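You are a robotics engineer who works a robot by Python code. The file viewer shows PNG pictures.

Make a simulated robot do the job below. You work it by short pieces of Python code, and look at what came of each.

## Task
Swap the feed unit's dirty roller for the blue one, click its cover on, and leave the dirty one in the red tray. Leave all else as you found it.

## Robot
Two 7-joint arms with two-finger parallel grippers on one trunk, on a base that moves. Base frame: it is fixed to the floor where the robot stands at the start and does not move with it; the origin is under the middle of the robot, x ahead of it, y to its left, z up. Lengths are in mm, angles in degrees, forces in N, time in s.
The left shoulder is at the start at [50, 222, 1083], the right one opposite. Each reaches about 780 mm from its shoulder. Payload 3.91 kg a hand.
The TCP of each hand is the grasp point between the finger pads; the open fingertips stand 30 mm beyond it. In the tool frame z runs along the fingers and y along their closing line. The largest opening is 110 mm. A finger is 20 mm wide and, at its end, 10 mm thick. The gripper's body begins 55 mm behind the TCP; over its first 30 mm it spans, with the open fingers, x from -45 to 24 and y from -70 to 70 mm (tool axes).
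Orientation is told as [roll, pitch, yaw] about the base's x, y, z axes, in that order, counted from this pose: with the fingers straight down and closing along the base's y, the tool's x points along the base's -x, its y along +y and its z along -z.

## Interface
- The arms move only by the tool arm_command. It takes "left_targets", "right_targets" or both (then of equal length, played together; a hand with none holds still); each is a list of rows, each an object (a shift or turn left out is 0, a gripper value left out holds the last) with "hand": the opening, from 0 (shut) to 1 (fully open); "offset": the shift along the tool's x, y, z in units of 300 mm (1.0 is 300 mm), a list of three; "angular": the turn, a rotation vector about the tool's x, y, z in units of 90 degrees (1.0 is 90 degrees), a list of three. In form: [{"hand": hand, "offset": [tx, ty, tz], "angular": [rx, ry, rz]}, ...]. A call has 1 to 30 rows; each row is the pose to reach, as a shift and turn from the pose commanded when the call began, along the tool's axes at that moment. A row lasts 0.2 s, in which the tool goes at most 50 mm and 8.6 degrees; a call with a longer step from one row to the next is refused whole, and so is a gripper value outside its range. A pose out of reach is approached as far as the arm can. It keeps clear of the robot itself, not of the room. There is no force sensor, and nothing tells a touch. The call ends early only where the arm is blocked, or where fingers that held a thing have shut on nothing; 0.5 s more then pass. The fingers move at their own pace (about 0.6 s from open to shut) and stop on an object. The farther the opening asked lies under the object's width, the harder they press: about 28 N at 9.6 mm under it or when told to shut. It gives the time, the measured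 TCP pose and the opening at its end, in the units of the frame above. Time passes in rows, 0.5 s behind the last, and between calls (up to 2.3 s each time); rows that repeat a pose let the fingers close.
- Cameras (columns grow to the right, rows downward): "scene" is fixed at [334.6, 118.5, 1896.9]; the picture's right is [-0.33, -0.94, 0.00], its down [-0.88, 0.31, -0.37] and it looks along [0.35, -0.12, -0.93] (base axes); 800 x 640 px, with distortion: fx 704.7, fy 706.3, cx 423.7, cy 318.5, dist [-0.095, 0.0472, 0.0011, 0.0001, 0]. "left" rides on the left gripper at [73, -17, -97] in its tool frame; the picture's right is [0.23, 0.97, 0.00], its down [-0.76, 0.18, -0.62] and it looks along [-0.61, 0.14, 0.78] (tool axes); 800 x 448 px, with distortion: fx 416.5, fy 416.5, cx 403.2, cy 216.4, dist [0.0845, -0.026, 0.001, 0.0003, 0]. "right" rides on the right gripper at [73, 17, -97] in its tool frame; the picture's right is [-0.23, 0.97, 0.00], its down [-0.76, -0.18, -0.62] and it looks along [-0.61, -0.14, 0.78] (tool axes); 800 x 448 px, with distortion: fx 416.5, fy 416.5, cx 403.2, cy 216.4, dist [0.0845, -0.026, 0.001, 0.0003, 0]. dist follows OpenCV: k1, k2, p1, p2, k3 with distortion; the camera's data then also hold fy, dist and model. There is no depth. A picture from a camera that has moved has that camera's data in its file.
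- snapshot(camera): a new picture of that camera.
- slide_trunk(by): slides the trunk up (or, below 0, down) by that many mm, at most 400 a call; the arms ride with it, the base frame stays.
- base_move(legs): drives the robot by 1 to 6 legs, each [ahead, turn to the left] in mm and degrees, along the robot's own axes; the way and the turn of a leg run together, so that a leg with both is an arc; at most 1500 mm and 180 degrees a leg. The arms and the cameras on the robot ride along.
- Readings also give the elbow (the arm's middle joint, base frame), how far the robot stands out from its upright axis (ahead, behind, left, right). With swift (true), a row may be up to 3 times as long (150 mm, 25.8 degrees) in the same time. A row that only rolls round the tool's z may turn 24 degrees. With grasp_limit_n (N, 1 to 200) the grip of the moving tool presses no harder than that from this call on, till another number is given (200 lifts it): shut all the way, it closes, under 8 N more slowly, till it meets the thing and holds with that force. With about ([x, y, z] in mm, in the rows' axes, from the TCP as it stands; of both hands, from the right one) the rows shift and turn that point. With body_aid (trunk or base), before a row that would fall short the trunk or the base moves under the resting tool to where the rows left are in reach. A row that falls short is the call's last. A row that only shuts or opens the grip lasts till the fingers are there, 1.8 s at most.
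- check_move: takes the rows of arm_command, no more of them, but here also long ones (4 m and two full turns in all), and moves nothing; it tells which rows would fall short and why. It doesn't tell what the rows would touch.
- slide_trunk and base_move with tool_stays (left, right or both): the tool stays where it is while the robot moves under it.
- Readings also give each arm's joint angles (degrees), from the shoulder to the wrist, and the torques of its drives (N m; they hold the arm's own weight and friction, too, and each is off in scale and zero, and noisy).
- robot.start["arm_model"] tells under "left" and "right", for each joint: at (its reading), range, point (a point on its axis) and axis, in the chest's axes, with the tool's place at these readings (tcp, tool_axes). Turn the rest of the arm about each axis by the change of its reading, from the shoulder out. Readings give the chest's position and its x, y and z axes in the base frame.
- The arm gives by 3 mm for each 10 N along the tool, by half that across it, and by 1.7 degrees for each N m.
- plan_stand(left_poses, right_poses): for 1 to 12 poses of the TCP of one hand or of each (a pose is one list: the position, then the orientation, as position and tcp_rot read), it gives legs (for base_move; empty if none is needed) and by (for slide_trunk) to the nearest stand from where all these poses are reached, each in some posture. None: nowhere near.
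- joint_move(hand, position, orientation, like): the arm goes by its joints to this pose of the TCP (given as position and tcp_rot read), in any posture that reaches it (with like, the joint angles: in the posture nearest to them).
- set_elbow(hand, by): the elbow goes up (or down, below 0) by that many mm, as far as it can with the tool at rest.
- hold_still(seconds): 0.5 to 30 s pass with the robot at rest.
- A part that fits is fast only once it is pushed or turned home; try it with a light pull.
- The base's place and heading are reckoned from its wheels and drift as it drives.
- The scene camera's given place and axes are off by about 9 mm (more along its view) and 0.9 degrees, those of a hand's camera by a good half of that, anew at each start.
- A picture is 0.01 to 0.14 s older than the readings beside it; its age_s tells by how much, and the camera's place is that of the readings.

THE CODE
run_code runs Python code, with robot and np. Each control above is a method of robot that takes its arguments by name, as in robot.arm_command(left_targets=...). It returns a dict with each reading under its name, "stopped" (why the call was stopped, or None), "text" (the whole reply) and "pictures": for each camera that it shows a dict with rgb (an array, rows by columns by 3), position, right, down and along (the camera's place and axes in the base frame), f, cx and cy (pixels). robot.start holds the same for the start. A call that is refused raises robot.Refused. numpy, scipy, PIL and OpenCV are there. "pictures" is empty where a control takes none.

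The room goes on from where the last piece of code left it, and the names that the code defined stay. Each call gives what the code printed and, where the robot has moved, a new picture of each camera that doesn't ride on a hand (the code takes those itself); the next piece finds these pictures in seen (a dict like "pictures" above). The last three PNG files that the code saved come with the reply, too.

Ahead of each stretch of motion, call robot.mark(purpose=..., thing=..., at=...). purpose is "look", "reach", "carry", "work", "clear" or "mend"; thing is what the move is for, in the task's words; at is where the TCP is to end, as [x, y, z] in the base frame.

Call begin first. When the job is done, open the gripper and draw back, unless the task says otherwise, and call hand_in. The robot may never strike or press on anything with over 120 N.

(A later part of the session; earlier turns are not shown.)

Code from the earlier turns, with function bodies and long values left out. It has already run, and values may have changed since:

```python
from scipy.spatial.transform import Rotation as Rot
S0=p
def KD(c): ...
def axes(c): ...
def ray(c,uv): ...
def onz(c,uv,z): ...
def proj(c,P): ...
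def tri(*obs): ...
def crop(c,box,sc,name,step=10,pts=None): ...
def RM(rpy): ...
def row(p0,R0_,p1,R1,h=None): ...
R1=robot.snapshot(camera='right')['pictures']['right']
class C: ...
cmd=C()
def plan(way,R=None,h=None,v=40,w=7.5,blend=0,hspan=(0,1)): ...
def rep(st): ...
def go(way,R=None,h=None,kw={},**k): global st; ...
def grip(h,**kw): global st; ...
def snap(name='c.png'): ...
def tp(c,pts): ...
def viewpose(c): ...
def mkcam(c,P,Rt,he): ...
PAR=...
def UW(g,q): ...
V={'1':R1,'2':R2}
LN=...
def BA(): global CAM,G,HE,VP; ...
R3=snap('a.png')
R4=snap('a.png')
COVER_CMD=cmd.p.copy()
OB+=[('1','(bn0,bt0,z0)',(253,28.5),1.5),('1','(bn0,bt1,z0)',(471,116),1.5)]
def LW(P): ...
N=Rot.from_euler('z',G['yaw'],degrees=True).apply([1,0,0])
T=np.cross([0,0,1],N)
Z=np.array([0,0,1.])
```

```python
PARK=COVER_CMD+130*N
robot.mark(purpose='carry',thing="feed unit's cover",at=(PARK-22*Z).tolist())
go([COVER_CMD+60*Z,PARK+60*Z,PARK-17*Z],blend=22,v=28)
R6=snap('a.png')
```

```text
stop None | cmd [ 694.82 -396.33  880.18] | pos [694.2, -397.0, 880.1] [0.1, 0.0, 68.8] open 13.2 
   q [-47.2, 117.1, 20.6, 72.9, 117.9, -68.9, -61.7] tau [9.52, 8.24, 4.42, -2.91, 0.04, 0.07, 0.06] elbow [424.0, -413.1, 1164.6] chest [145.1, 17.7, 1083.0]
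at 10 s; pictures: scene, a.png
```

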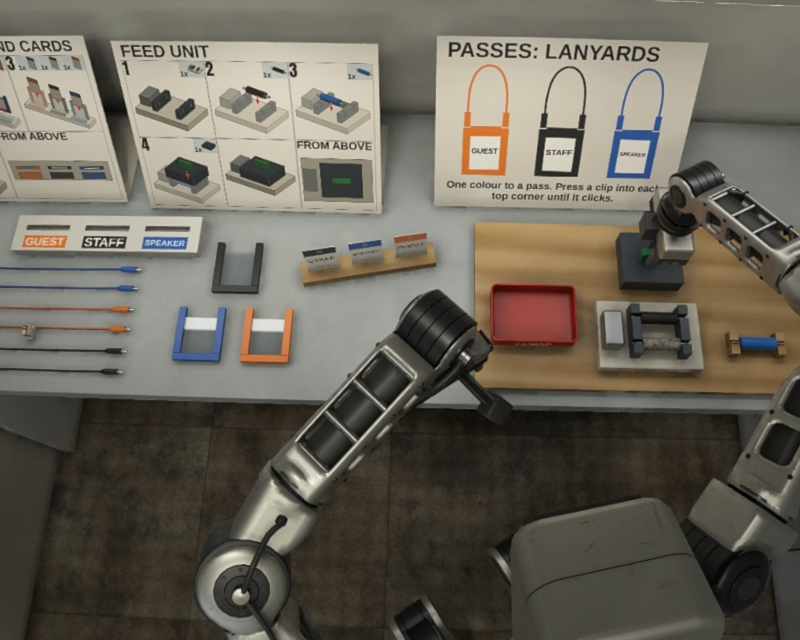

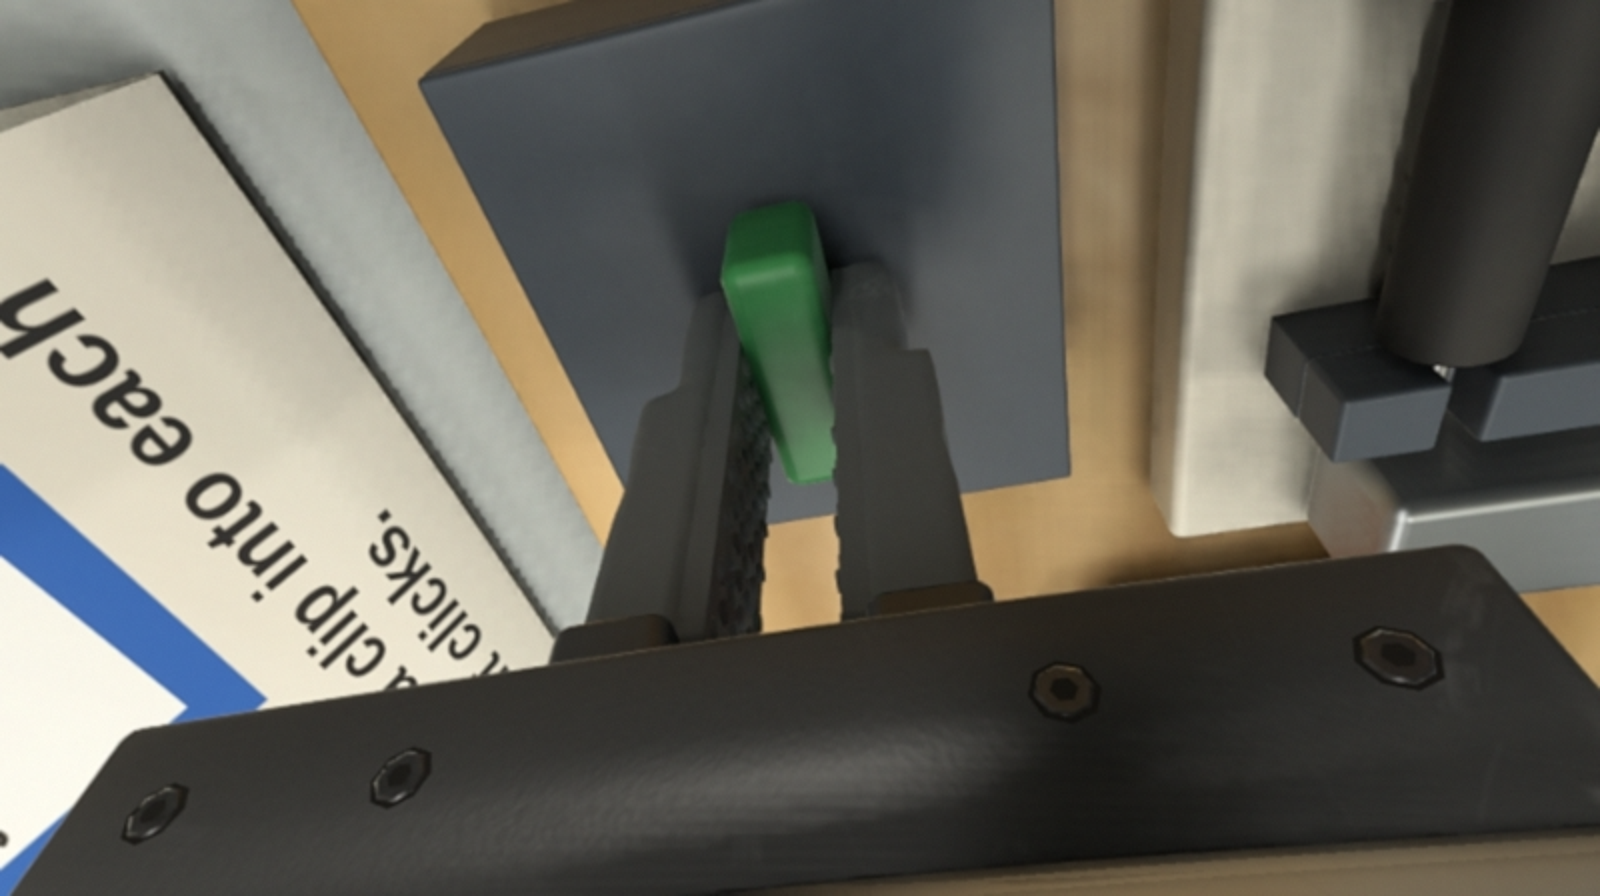

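```python
S6=seen['scene']
crop(S6,(590,225,720,380),8,'a.png')
crop(R6,(550,0,800,300),4,'b.png',20)
V['6']=R6
OB+=[('6','(bn1,bt1,bz)',(587,268.5),1.5)]
LN+=[('6','(bn1,bt0,z0)','(bn1,bt1,z0)',[(583,20),(579,140),(575,235)],1.5),('6','(bn1,bt0,bz)','(bn1,bt1,bz)',[(604,20),(596,140)],1.5)]
BA()
```

```text
HE [ 2.43  1.21  0.2   0.19 -0.18 -0.56] [0.49 0.58 0.81 0.18 0.18 0.18]
{'ux': (571.74, 0.5), 'uy': (-351.41, 0.4), 'yaw': (-20.66, 0.2), 'cz': (863.74, 1.1), 'cn': (45.32, 0.2), 'ct': (49.9, 0.2), 'hz': (884.59, 1.2), 'hn': (6.75, 0.3), 'ht': (21.31, 0.3), 'bz': (829.12, 1.3), 'bn0': (-56.99, 0.6), 'bn1': (56.82, 0.7), 'bt0': (-73.0, 0.8), 'bt1': (93.43, 0.8), 'cb': (830.26, 1.3), 'fw': (9.56, 0.2), 'fz': (29.99, 0.7), 'z0': (808.63, 1.9)}
dv [[-0.12 -0.05 -0.12  0.    0.01 -0.02]
 [-0.55  0.32  0.02  0.02  0.02 -0.  ]
 [ 0.73 -0.17  0.19  0.   -0.02  0.02]
 [ 0.01 -0.09 -0.09 -0.01 -0.    0.01]]
res [ 0.3  0.1  0.2 -0.1 -0.4  0.4 -0.3 -0.4  0.4  0.1  1.  -0.1 -0.3  0.1
 -0.4 -0.2  0.2  0.1  0.4  0.4  0.4 -0.8 -0.3 -0.2  0.1 -0.1 -0.2 -0.3
 -0.3 -0.3  0.  -0.1  0.2  0.3  0.2  0.   0.2  0.4 -0.7 -0.3 -0.1 -0.3
  0.2  1.1  0.1  0.3 -1.   0.1  0.4  0.2  0.7 -0.3 -0.4 -0.1 -0.   0.
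  0.1 -0.1 -0.  -0.8 -0.2  0.3 -0.2  0.2  0.3  0.  -1.8 -0.7 -0.4 -0.1
  1.7 -1.   0.6  0.9 -0.5  1.1  0.1  0.8  0.4  0.1  0.5 -0.5 -1.6 -0.2
 -0.1 -0.2  0.   0.1 -0.3 -1.1  0.6  0.   0.3  0.2 -0.   1.5 -0.3  0.4
  0.  -0.2  0.3  0.  -0.2 -0.2 -0.1 -0.1  0.1 -0.2 -0. ]
at 10 s; pictures: a.png, b.png
```

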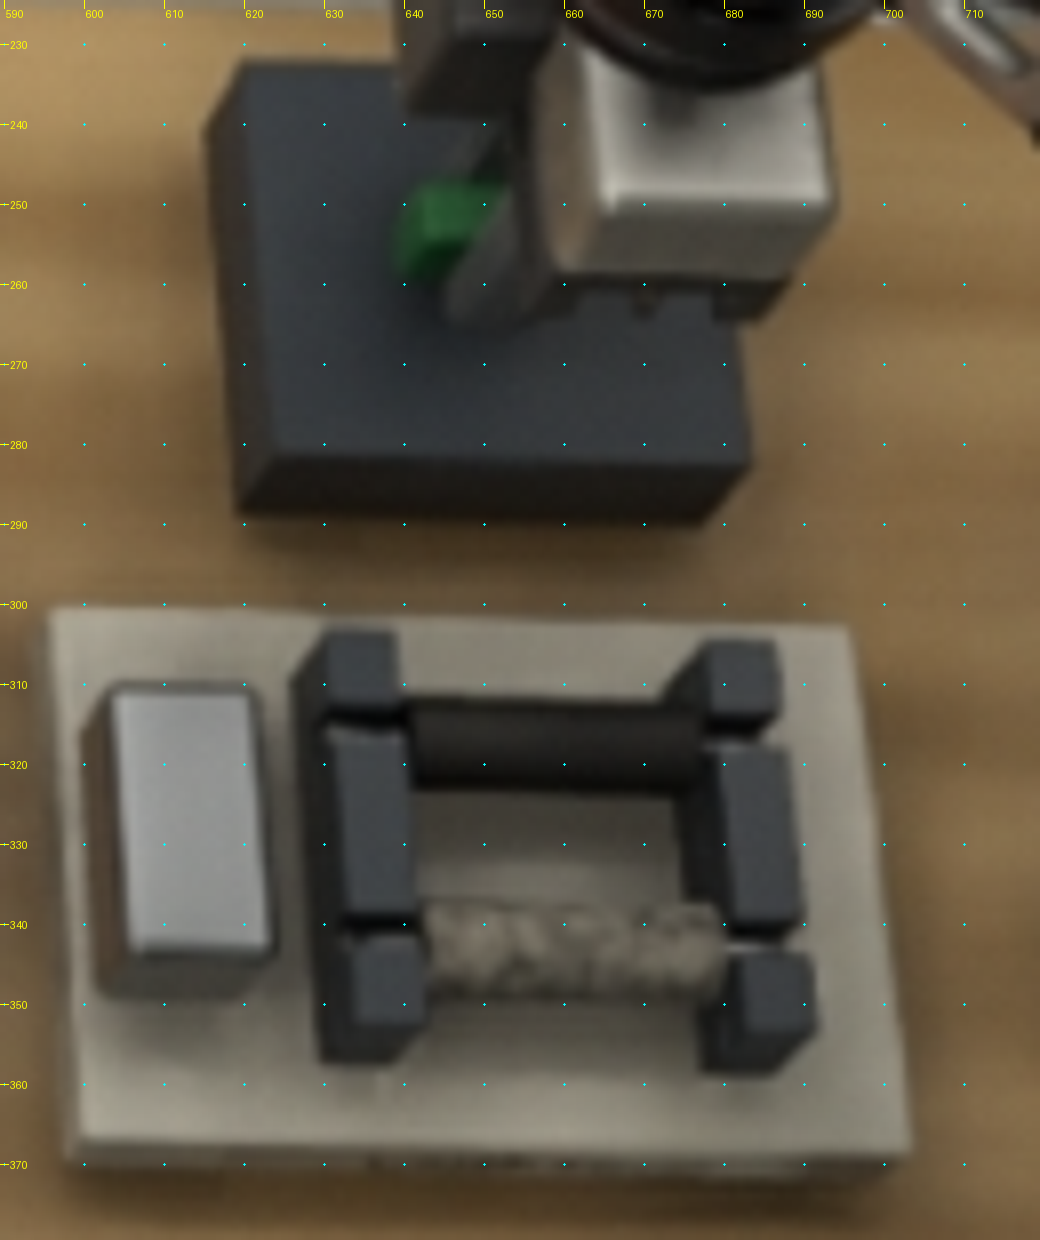

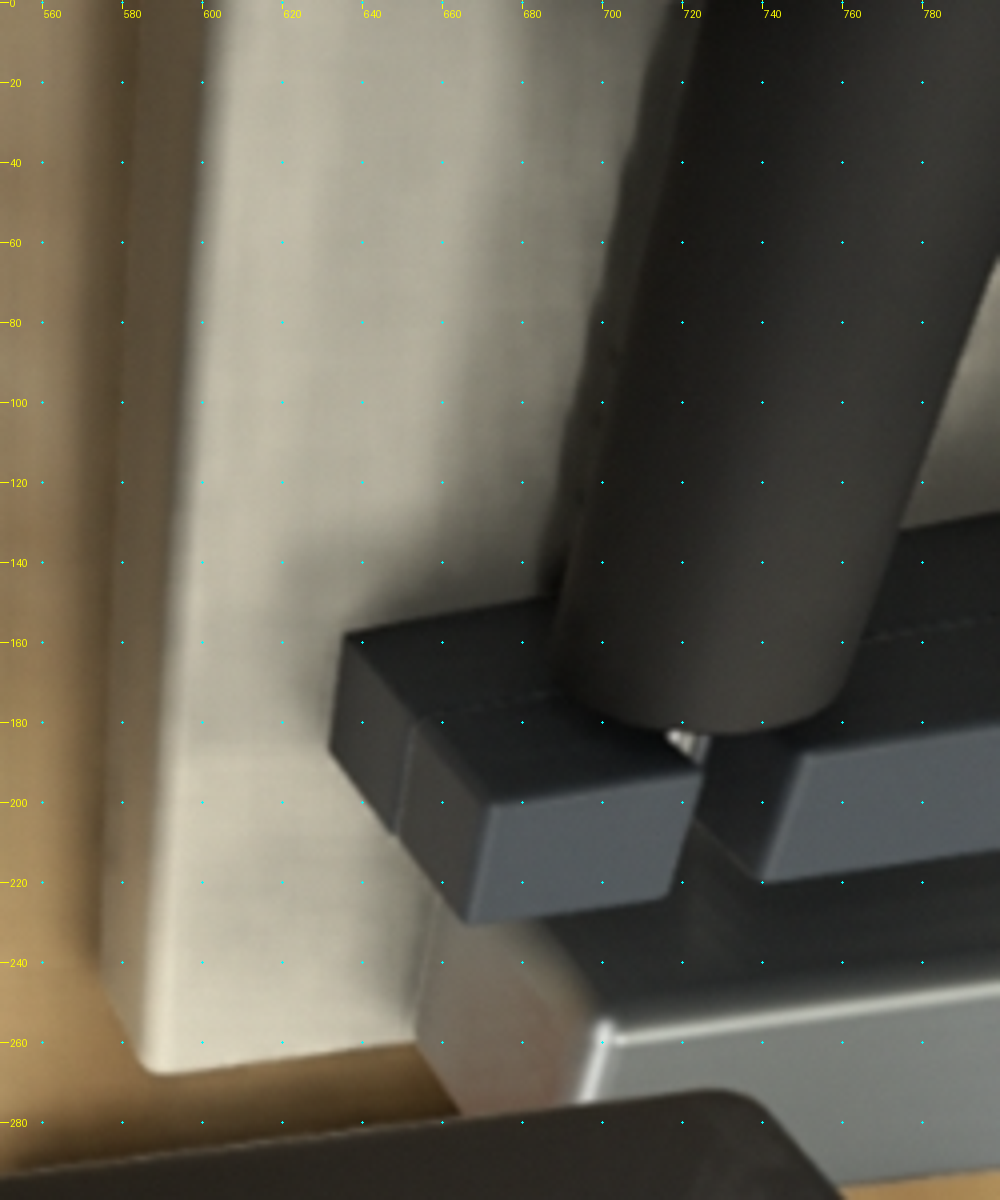

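```python
go([PARK-22.5*Z],v=4)
R7=snap('a.png');print(viewpose(R7)[0]-cmd.p,viewpose(R6)[0]-R6['cp'])
```

```text
stop None | cmd [ 694.82 -396.33  874.68] | pos [694.1, -396.2, 876.2] [0.0, 0.0, 68.8] open 13.2 
   q [-47.7, 117.0, 20.6, 73.0, 117.8, -68.2, -61.6] tau [9.05, 6.83, 3.4, -1.44, 0.2, -0.12, 0.08] elbow [424.7, -413.9, 1165.8] chest [145.1, 17.7, 1083.0]
[-1.07 -0.27  1.78] [-0.91 -0.48  0.25]
at 11 s; pictures: scene, a.png
```

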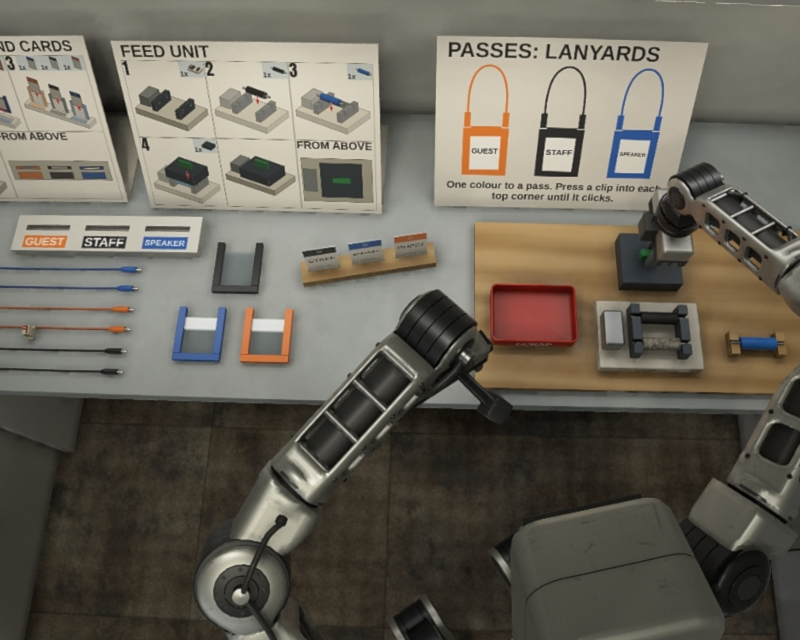

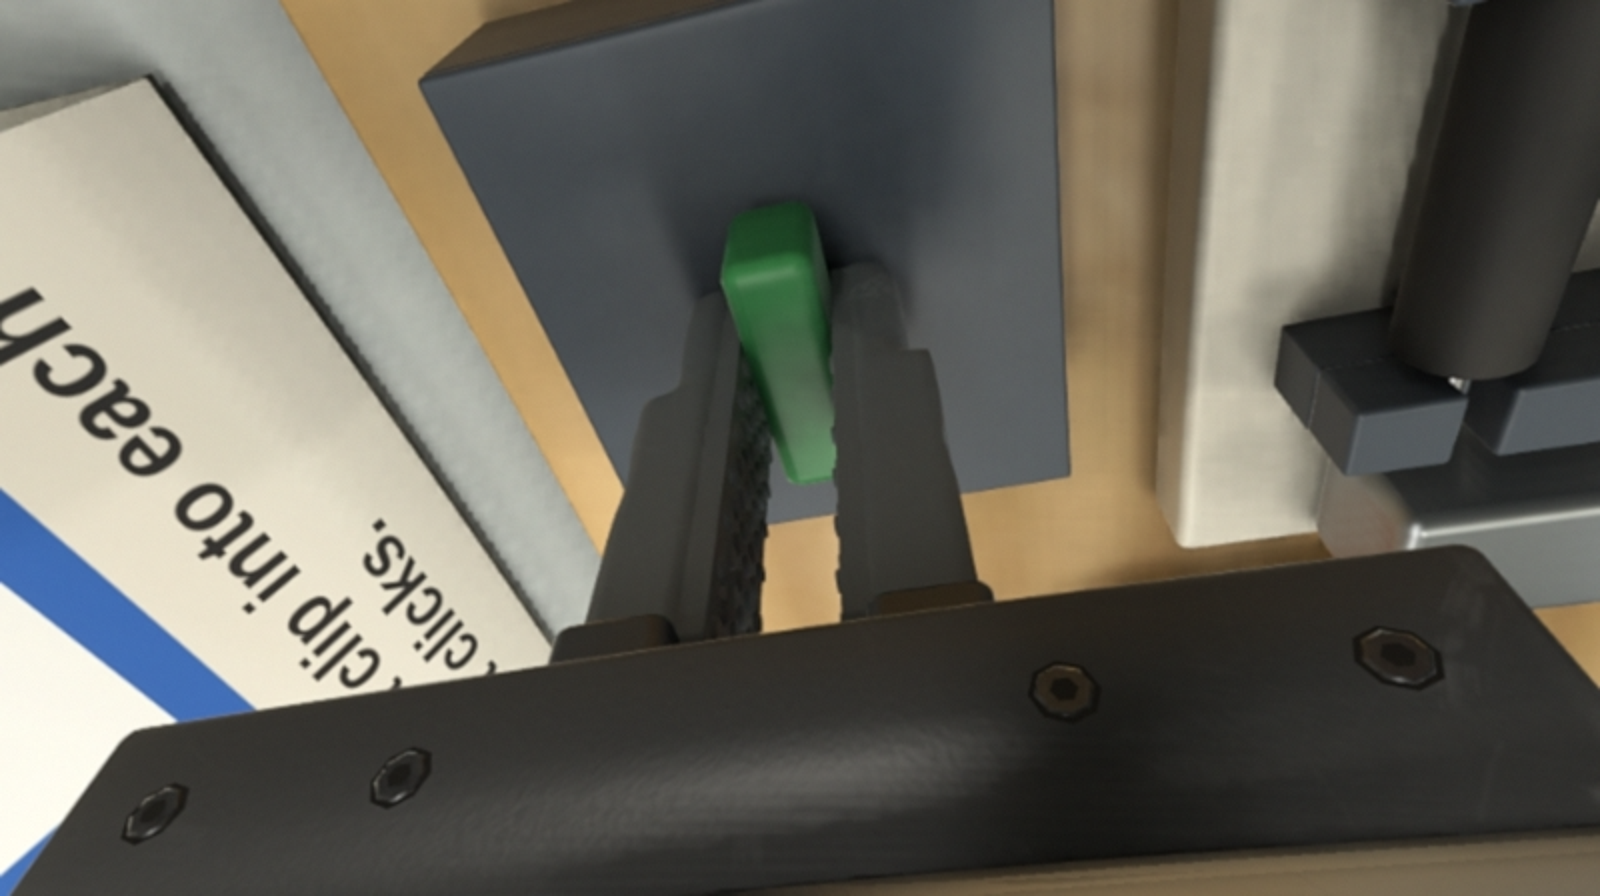

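```python
robot.mark(purpose='clear',thing="feed unit's cover",at=(PARK+25*Z).tolist())
grip(33)
R8=snap('b.png')
DIRTY=COVER_CMD-22*N
robot.mark(purpose='reach',thing="dirty roller",at=[DIRTY[0],DIRTY[1],868])
go([PARK+25*Z,DIRTY+25*Z],blend=20,v=32)
R9=snap('a.png')
```

```text
stop None | cmd [ 694.82 -396.33  874.68] | pos [693.8, -395.8, 876.1] [0.0, 0.0, 68.8] open 33.3 
   q [-47.7, 117.0, 20.6, 73.1, 117.8, -68.2, -61.6] tau [9.16, 7.07, 3.81, -2.27, 0.0, 0.03, -0.01] elbow [425.9, -416.5, 1164.3] chest [144.9, 17.9, 1083.0]
stop None | cmd [ 552.59 -342.7   922.18] | pos [552.0, -343.4, 921.2] [0.0, 0.0, 68.8] open 32.8 
   q [18.8, 111.3, -27.9, 116.3, 105.1, -74.5, -39.3] tau [3.94, 9.24, 4.99, -1.74, 0.07, -0.13, -0.03] elbow [298.6, -463.5, 1184.3] chest [145.1, 17.7, 1083.0]
at 14 s; pictures: scene, b.png, a.png
```

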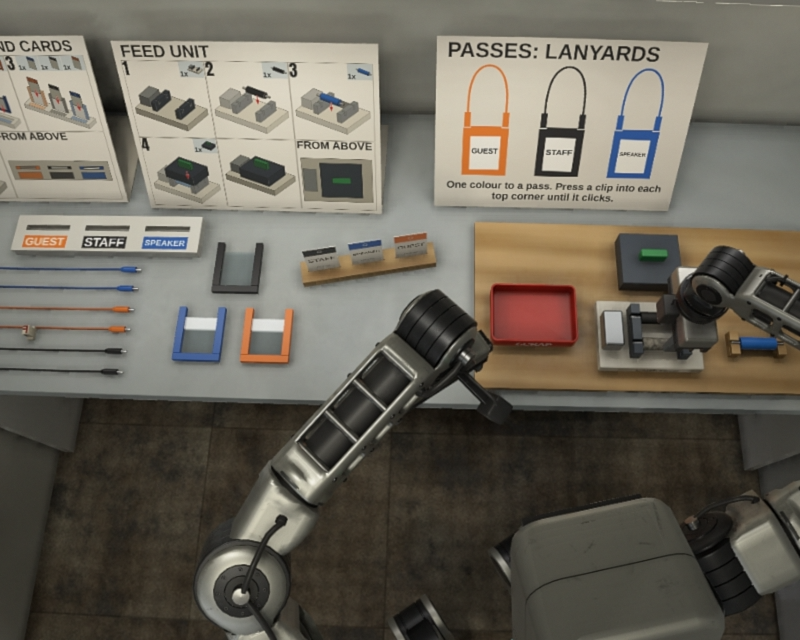

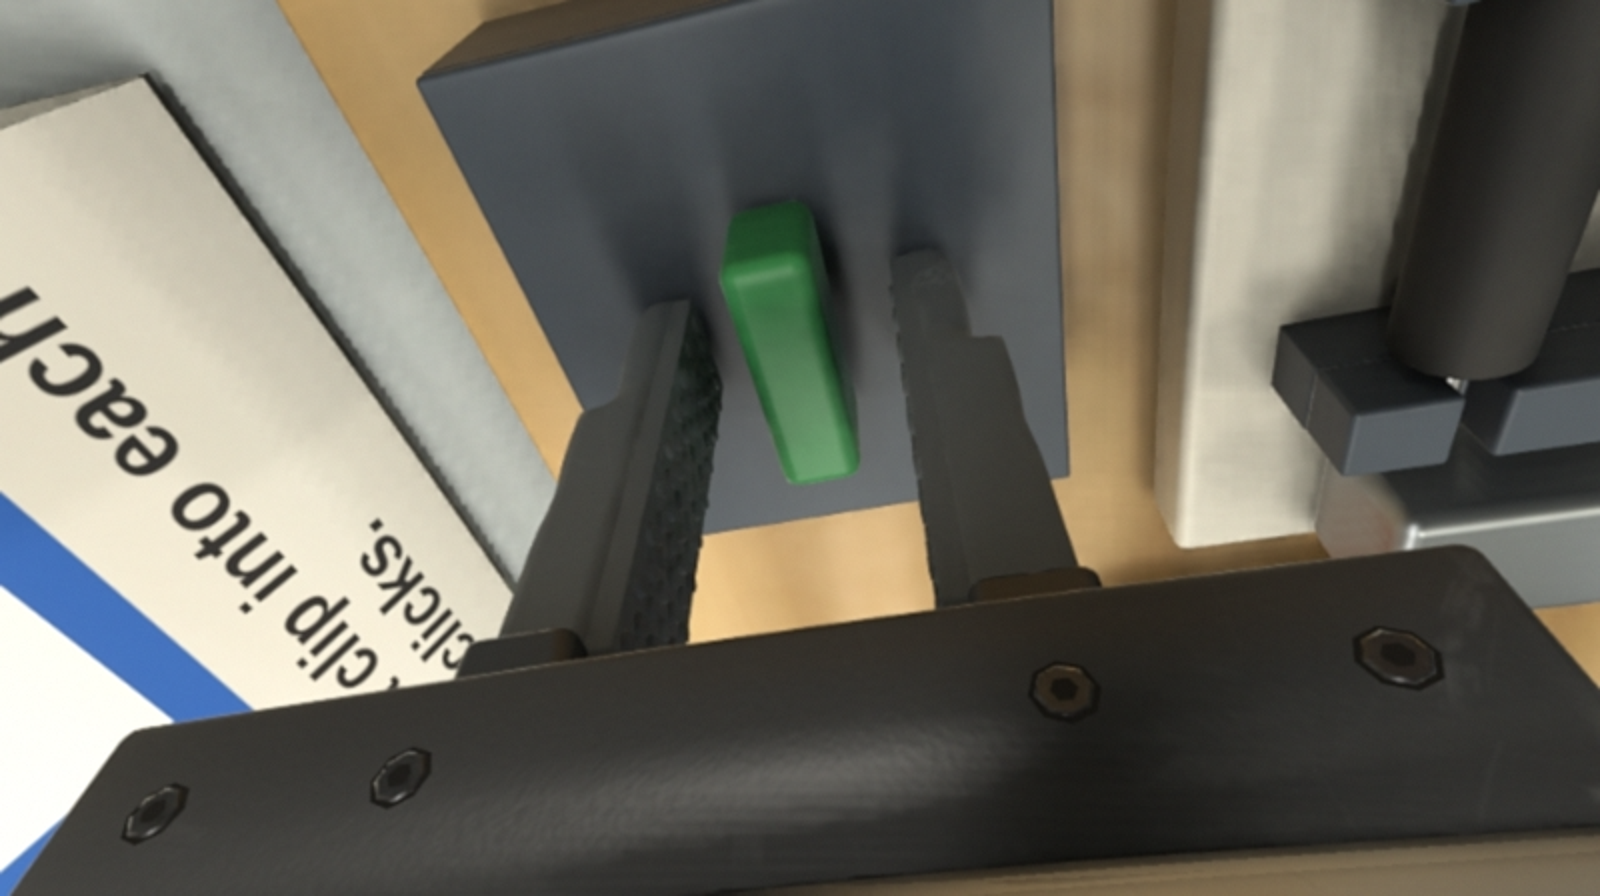

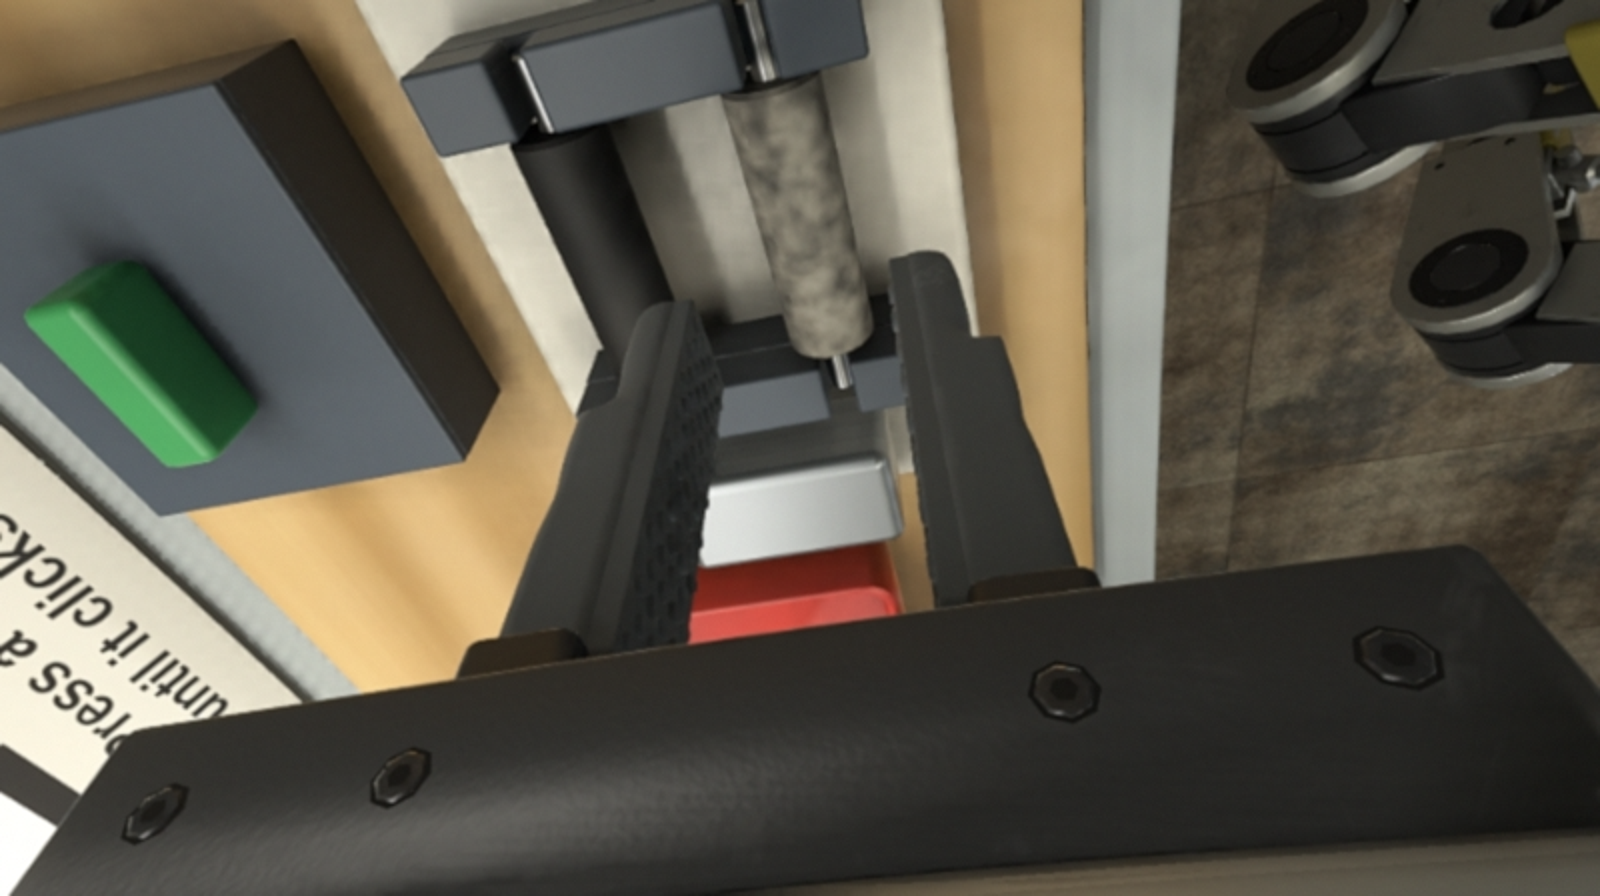

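```python
crop(R9,(190,0,450,100),6,'a.png',10)
crop(R9,(280,100,470,230),8,'b.png',10)
```

```text
at 14 s; pictures: a.png, b.png
```

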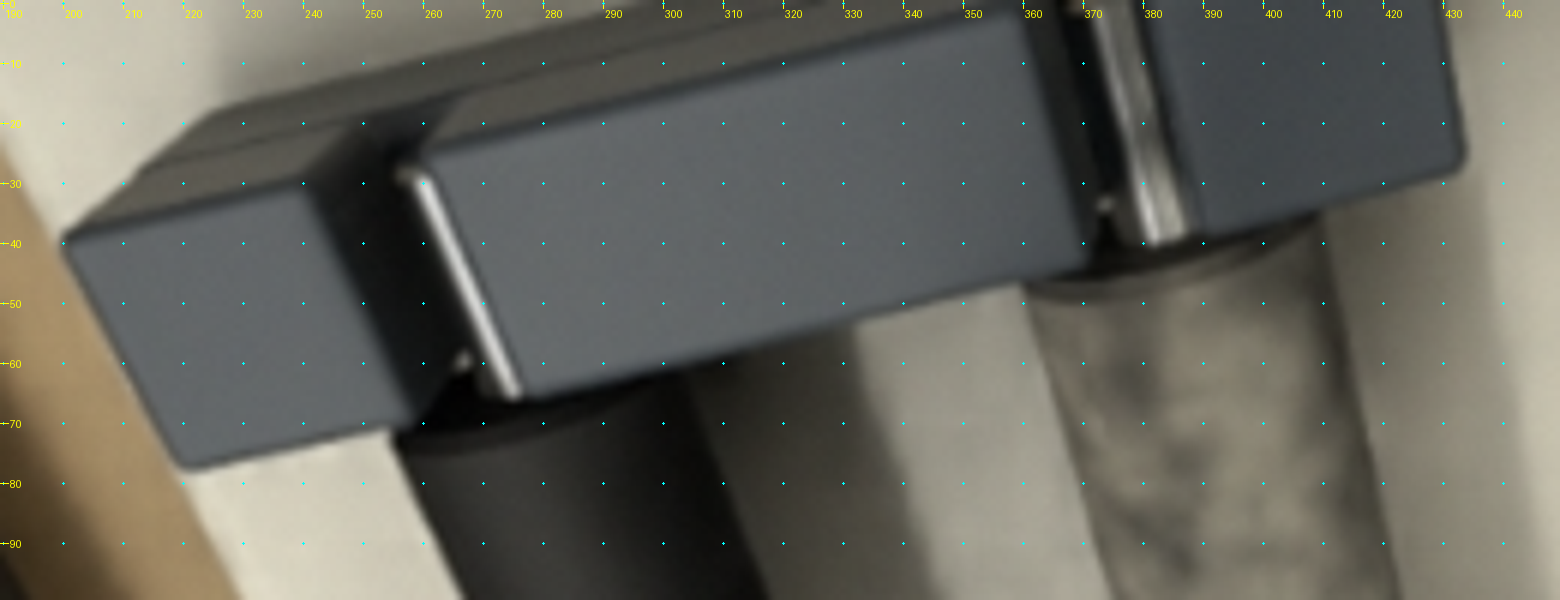

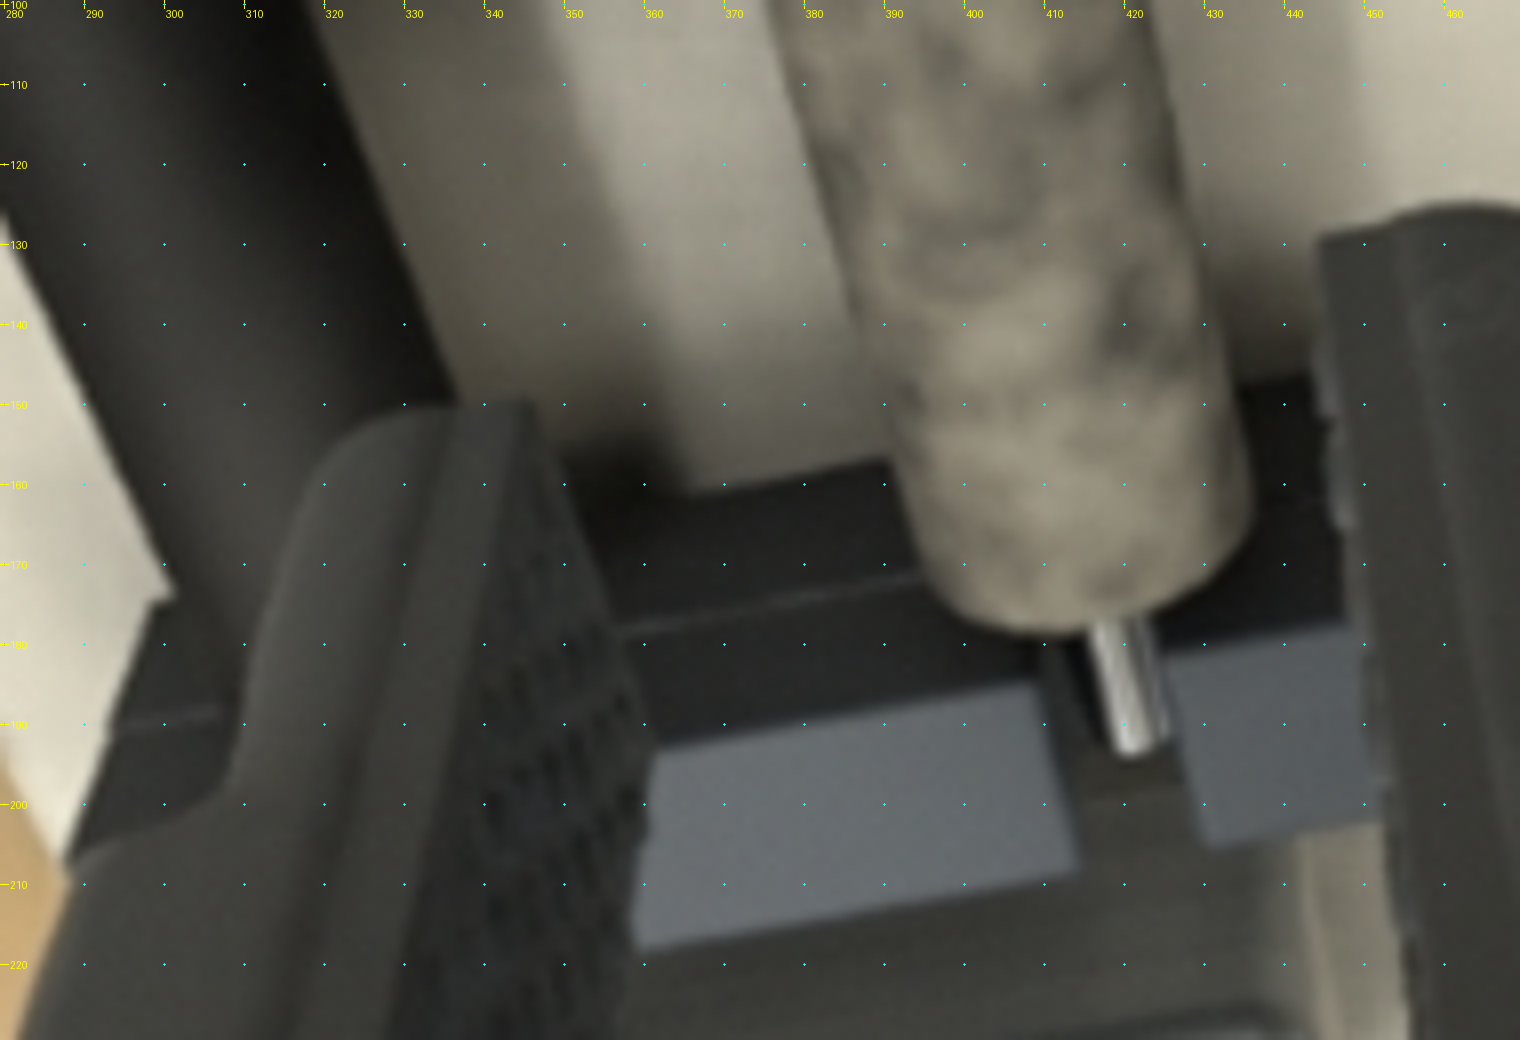

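```python
V['9']=R9
PAR.update(wn=41,wi=32,wo=46,wz=860,s0=18.5,s1=25.5,sz=845,on=0,ot=0)
def W(n,t,z='wz'):return f'(on+({n}),ot+({t}),{z})'
OB+=[('9',W('wn','-wo'),(199.5,39),.8),('9',W('wn','-wi'),(220,78.5),.8),('9',W('s1','-wo'),(240,29.5),.8),('9',W('s1','-wi'),(258.5,70),.8),('9',W('s0','-wo'),(259,25),.8),('9',W('-s0','-wo'),(359.5,.5),.8),('9',W('-s0','-wi'),(371,43.5),.8),('9',W('-s1','-wi'),(389.5,39),1),('9',W('-wn','-wi'),(434.5,28),.8),
('9',W('-s0','wi'),(408.7,184.7),.8),('9',W('-s0','wo'),(414.5,208.5),.8),('9',W('-s1','wi'),(425,181.5),.8),('9',W('-s1','wo'),(430.3,205.7),.8),('9',W('wn','wi','bz'),(298,174.7),.8),('9',W('wn','wi','sz'),(292.7,190.3),.8),('9',W('wn','-wo','bz'),(225,17.5),1),
('6',W('wn','wi'),(671.5,200),.8),('6',W('wn','wo'),(666,230.5),.8),('6',W('s1','wi'),(725.5,192),.8),('6',W('s1','wo'),(716.5,223),.8),('6',W('s0','wi'),(750,188),.8),('6',W('s0','wo'),(739.5,220),.8),('6',W('wn','wi','bz'),(635.5,157.5),.8),('6',W('wn','wo','bz'),(631.5,187),.8),('6',W('wn','wi','sz'),(653,179),.8)]
BA()
c=CAM['9'];o=LW(c['position'])
def ang(c,uv):
    d=Rot.from_euler('z',-G['yaw'],degrees=True).apply(ray(c,uv)[1]);return np.arctan2(d[0],-d[2])
aL=[ang(c,u) for u in [(361,50),(375,100),(390.5,156)]];aR=[ang(c,u) for u in [(410.5,40),(423,100),(433.5,147)]]
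print(np.degrees(aL),np.degrees(aR))
for z in (847,849,851):
    am=(np.mean(aL)+np.mean(aR))/2;print(z,o[0]+(o[2]-z)*np.tan(am),(o[2]-z)/np.cos(am)*np.sin((np.mean(aL)-np.mean(aR))/2))
print(LW(VP['9'][0]),LW(cmd.p),LW(VP['3'][0]),LW(COVER_CMD))
print(LW(onz(c,(385,45),858)),LW(onz(c,(417,177.5),858)))
```

```text
HE [ 2.48  1.31  0.26  0.21 -0.22 -0.54] [0.45 0.52 0.8  0.15 0.16 0.17]
{'ux': (571.76, 0.5), 'uy': (-351.46, 0.4), 'yaw': (-20.75, 0.2), 'cz': (863.97, 1.1), 'cn': (45.29, 0.2), 'ct': (49.84, 0.2), 'hz': (884.74, 1.2), 'hn': (6.74, 0.3), 'ht': (21.3, 0.3), 'bz': (829.72, 1.1), 'bn0': (-57.0, 0.6), 'bn1': (56.98, 0.6), 'bt0': (-72.89, 0.8), 'bt1': (93.17, 0.7), 'cb': (830.59, 1.3), 'fw': (9.56, 0.2), 'fz': (29.99, 0.7), 'z0': (809.11, 1.8), 'wn': (41.57, 0.2), 'wi': (31.7, 0.2), 'wo': (45.98, 0.2), 'wz': (858.37, 1.0), 's0': (18.29, 0.2), 's1': (25.54, 0.2), 'sz': (844.69, 1.1), 'on': (-0.03, 0.6), 'ot': (0.52, 0.6)}
dv [[-0.05 -0.05 -0.14  0.01 -0.   -0.04]
 [-0.54  0.27  0.05  0.02  0.02 -0.01]
 [ 0.8  -0.19  0.27  0.01 -0.02  0.01]
 [ 0.08 -0.06 -0.06 -0.01  0.   -0.01]
 [-0.19  0.04 -0.11 -0.   -0.01  0.05]]
res [ 0.3  0.2  0.3 -0.1 -0.5  0.3 -0.3 -0.3  0.5  0.1  0.9 -0.1 -0.4  0.2
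 -0.6  0.  -0.1  0.2  0.2  0.3  0.5 -0.9 -0.3 -0.2  0.1 -0.2 -0.2 -0.4
 -0.3 -0.3  0.  -0.1  0.2  0.3  0.2  0.1  0.2  0.4 -0.6 -0.4 -0.2 -0.1
  0.2  1.   0.2  0.5 -1.   0.   0.4  0.2  0.7 -0.2 -1.1  0.7 -0.8  0.1
  0.5  0.2  0.4 -0.3  0.7  0.  -0.2 -0.6 -0.  -0.1  0.8 -0.3 -0.5 -0.2
  0.1 -0.4  0.9 -0.3 -1.  -0.  -0.4 -0.1  0.9 -0.2  0.2  0.6 -0.   0.9
  0.7  0.6 -0.4  0.7 -0.1 -0.4 -0.9  0.7  0.5 -0.5 -0.5  0.1  0.1  0.2
  0.2 -0.7  0.3 -0.7 -0.2 -0.  -0.   0.1  0.1 -0.1  0.  -0.8 -0.3  0.5
 -0.1  0.2  0.2  0.  -1.8 -0.7 -0.4 -0.1  1.7 -1.   0.6  0.8 -0.5  1.
  0.1  0.8  0.4  0.1  0.6 -0.6 -1.5 -0.1 -0.1 -0.3  0.1 -0.  -0.4 -1.1
  0.5  0.1  0.2  0.2 -0.2  1.6 -0.4  0.5  0.1 -0.2  0.2  0.2 -0.1 -0.1
 -0.2  0.  -0.1 -0.4  0.1 -0.2 -0.  -0.1  0.6 -0.2 -0. ]
[9.57 9.61 9.69] [3.   2.99 2.88]
847 -22.14888793712872 9.963610134375028
849 -22.369254243415075 9.846627362491109
851 -22.58962054970143 9.72964459060719
[-22.     1.1  920.66] [-21.03   1.4  922.18] [ -0.19   0.72 896.62] [  0.97   1.43 897.18]
[-23.12 -29.43 858.  ] [-22.75  29.59 858.  ]
at 14 s; pictures: none, as the robot has not moved
```

```python
SEAT=DIRTY-0.6*T;SEAT[2]=869
go([SEAT],h=29,v=20)
R10=snap('b.png')
grip(0)
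R11=snap('a.png')
```

```text
stop None | cmd [ 552.38 -343.27  869.  ] | pos [551.4, -342.4, 869.4] [0.1, 0.0, 68.8] open 30.0 
   q [15.4, 107.0, -32.2, 116.3, 98.4, -68.7, -37.3] tau [4.64, 9.78, 4.87, -0.48, -0.07, 0.03, 0.05] elbow [313.2, -464.6, 1161.5] chest [145.2, 17.7, 1083.0]
stop None | cmd [ 552.38 -343.27  869.  ] | pos [550.7, -343.8, 870.8] [0.1, 0.0, 68.8] open 18.4 
   q [15.4, 107.1, -32.1, 116.3, 98.5, -68.8, -37.3] tau [5.1, 10.43, 4.71, -1.25, -0.02, 0.02, 0.0] elbow [313.2, -464.6, 1161.5] chest [145.1, 17.7, 1083.0]
at 15 s; pictures: scene, b.png, a.png
```

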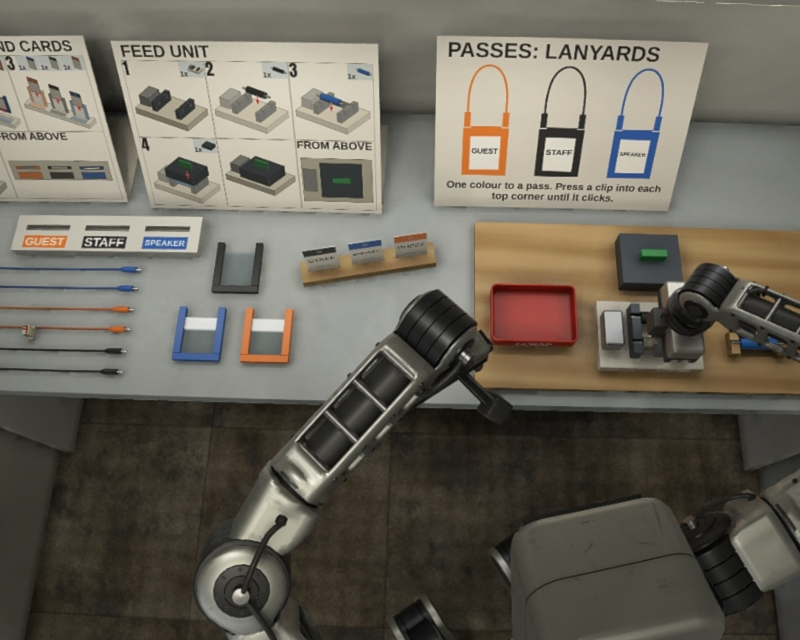

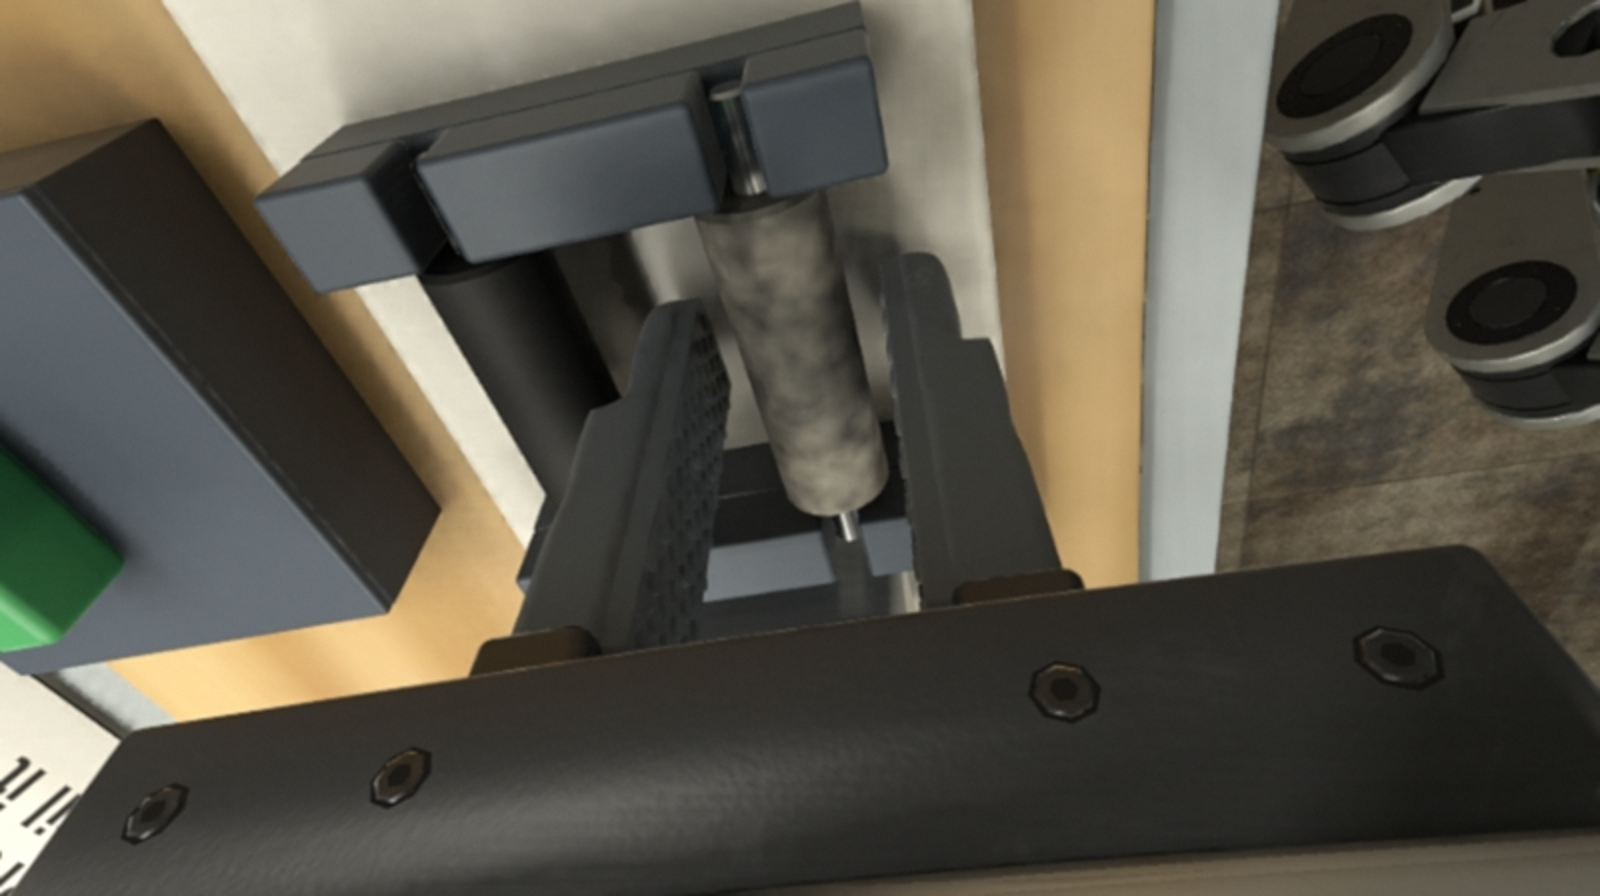

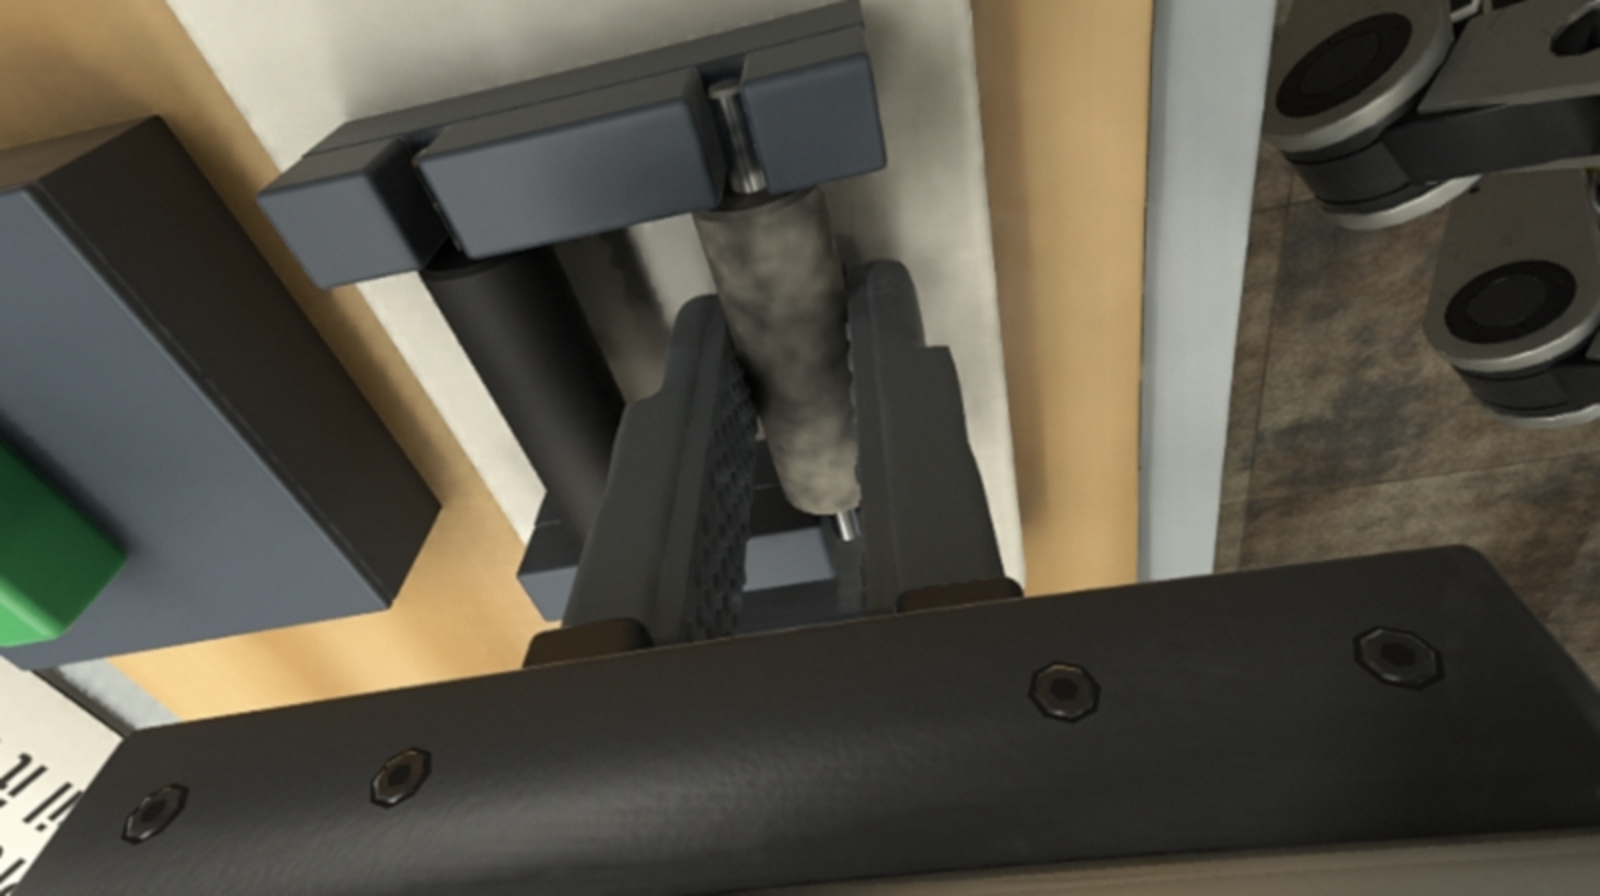

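```python
robot.mark(purpose='work',thing="dirty roller",at=(SEAT+24*Z).tolist())
go([SEAT+24*Z],v=5)
R12=snap('a.png')
print('tray BR rim',LW(tri((CAM['1'],(447,270)),(CAM['2'],(346,271)))[0]))
print('tray FR rim',LW(tri((CAM['1'],(496,195)),(CAM['2'],(472,251)))[0]))
for uv in [(492.5,340),(492.5,284.5),(574.5,286.5),(576.5,342)]:print(LW(onz(S0,uv,842))-[13.5,-12,0])
```

```text
stop None | cmd [ 552.38 -343.27  893.  ] | pos [551.7, -343.3, 894.1] [0.0, 0.0, 68.8] open 18.3 
   q [17.4, 109.3, -30.8, 116.3, 101.7, -71.2, -38.6] tau [4.97, 9.88, 4.66, -1.36, 0.02, -0.05, 0.01] elbow [304.9, -462.5, 1173.5] chest [145.1, 17.7, 1083.0]
tray BR rim [ 75.19 133.01 839.92]
tray FR rim [-18.43 130.12 843.21]
[-20.43 267.07 842.  ]
[ 76.18 265.87 842.  ]
[ 76.05 130.63 842.  ]
[-20.7  132.79 842.  ]
at 17 s; pictures: scene, a.png
```

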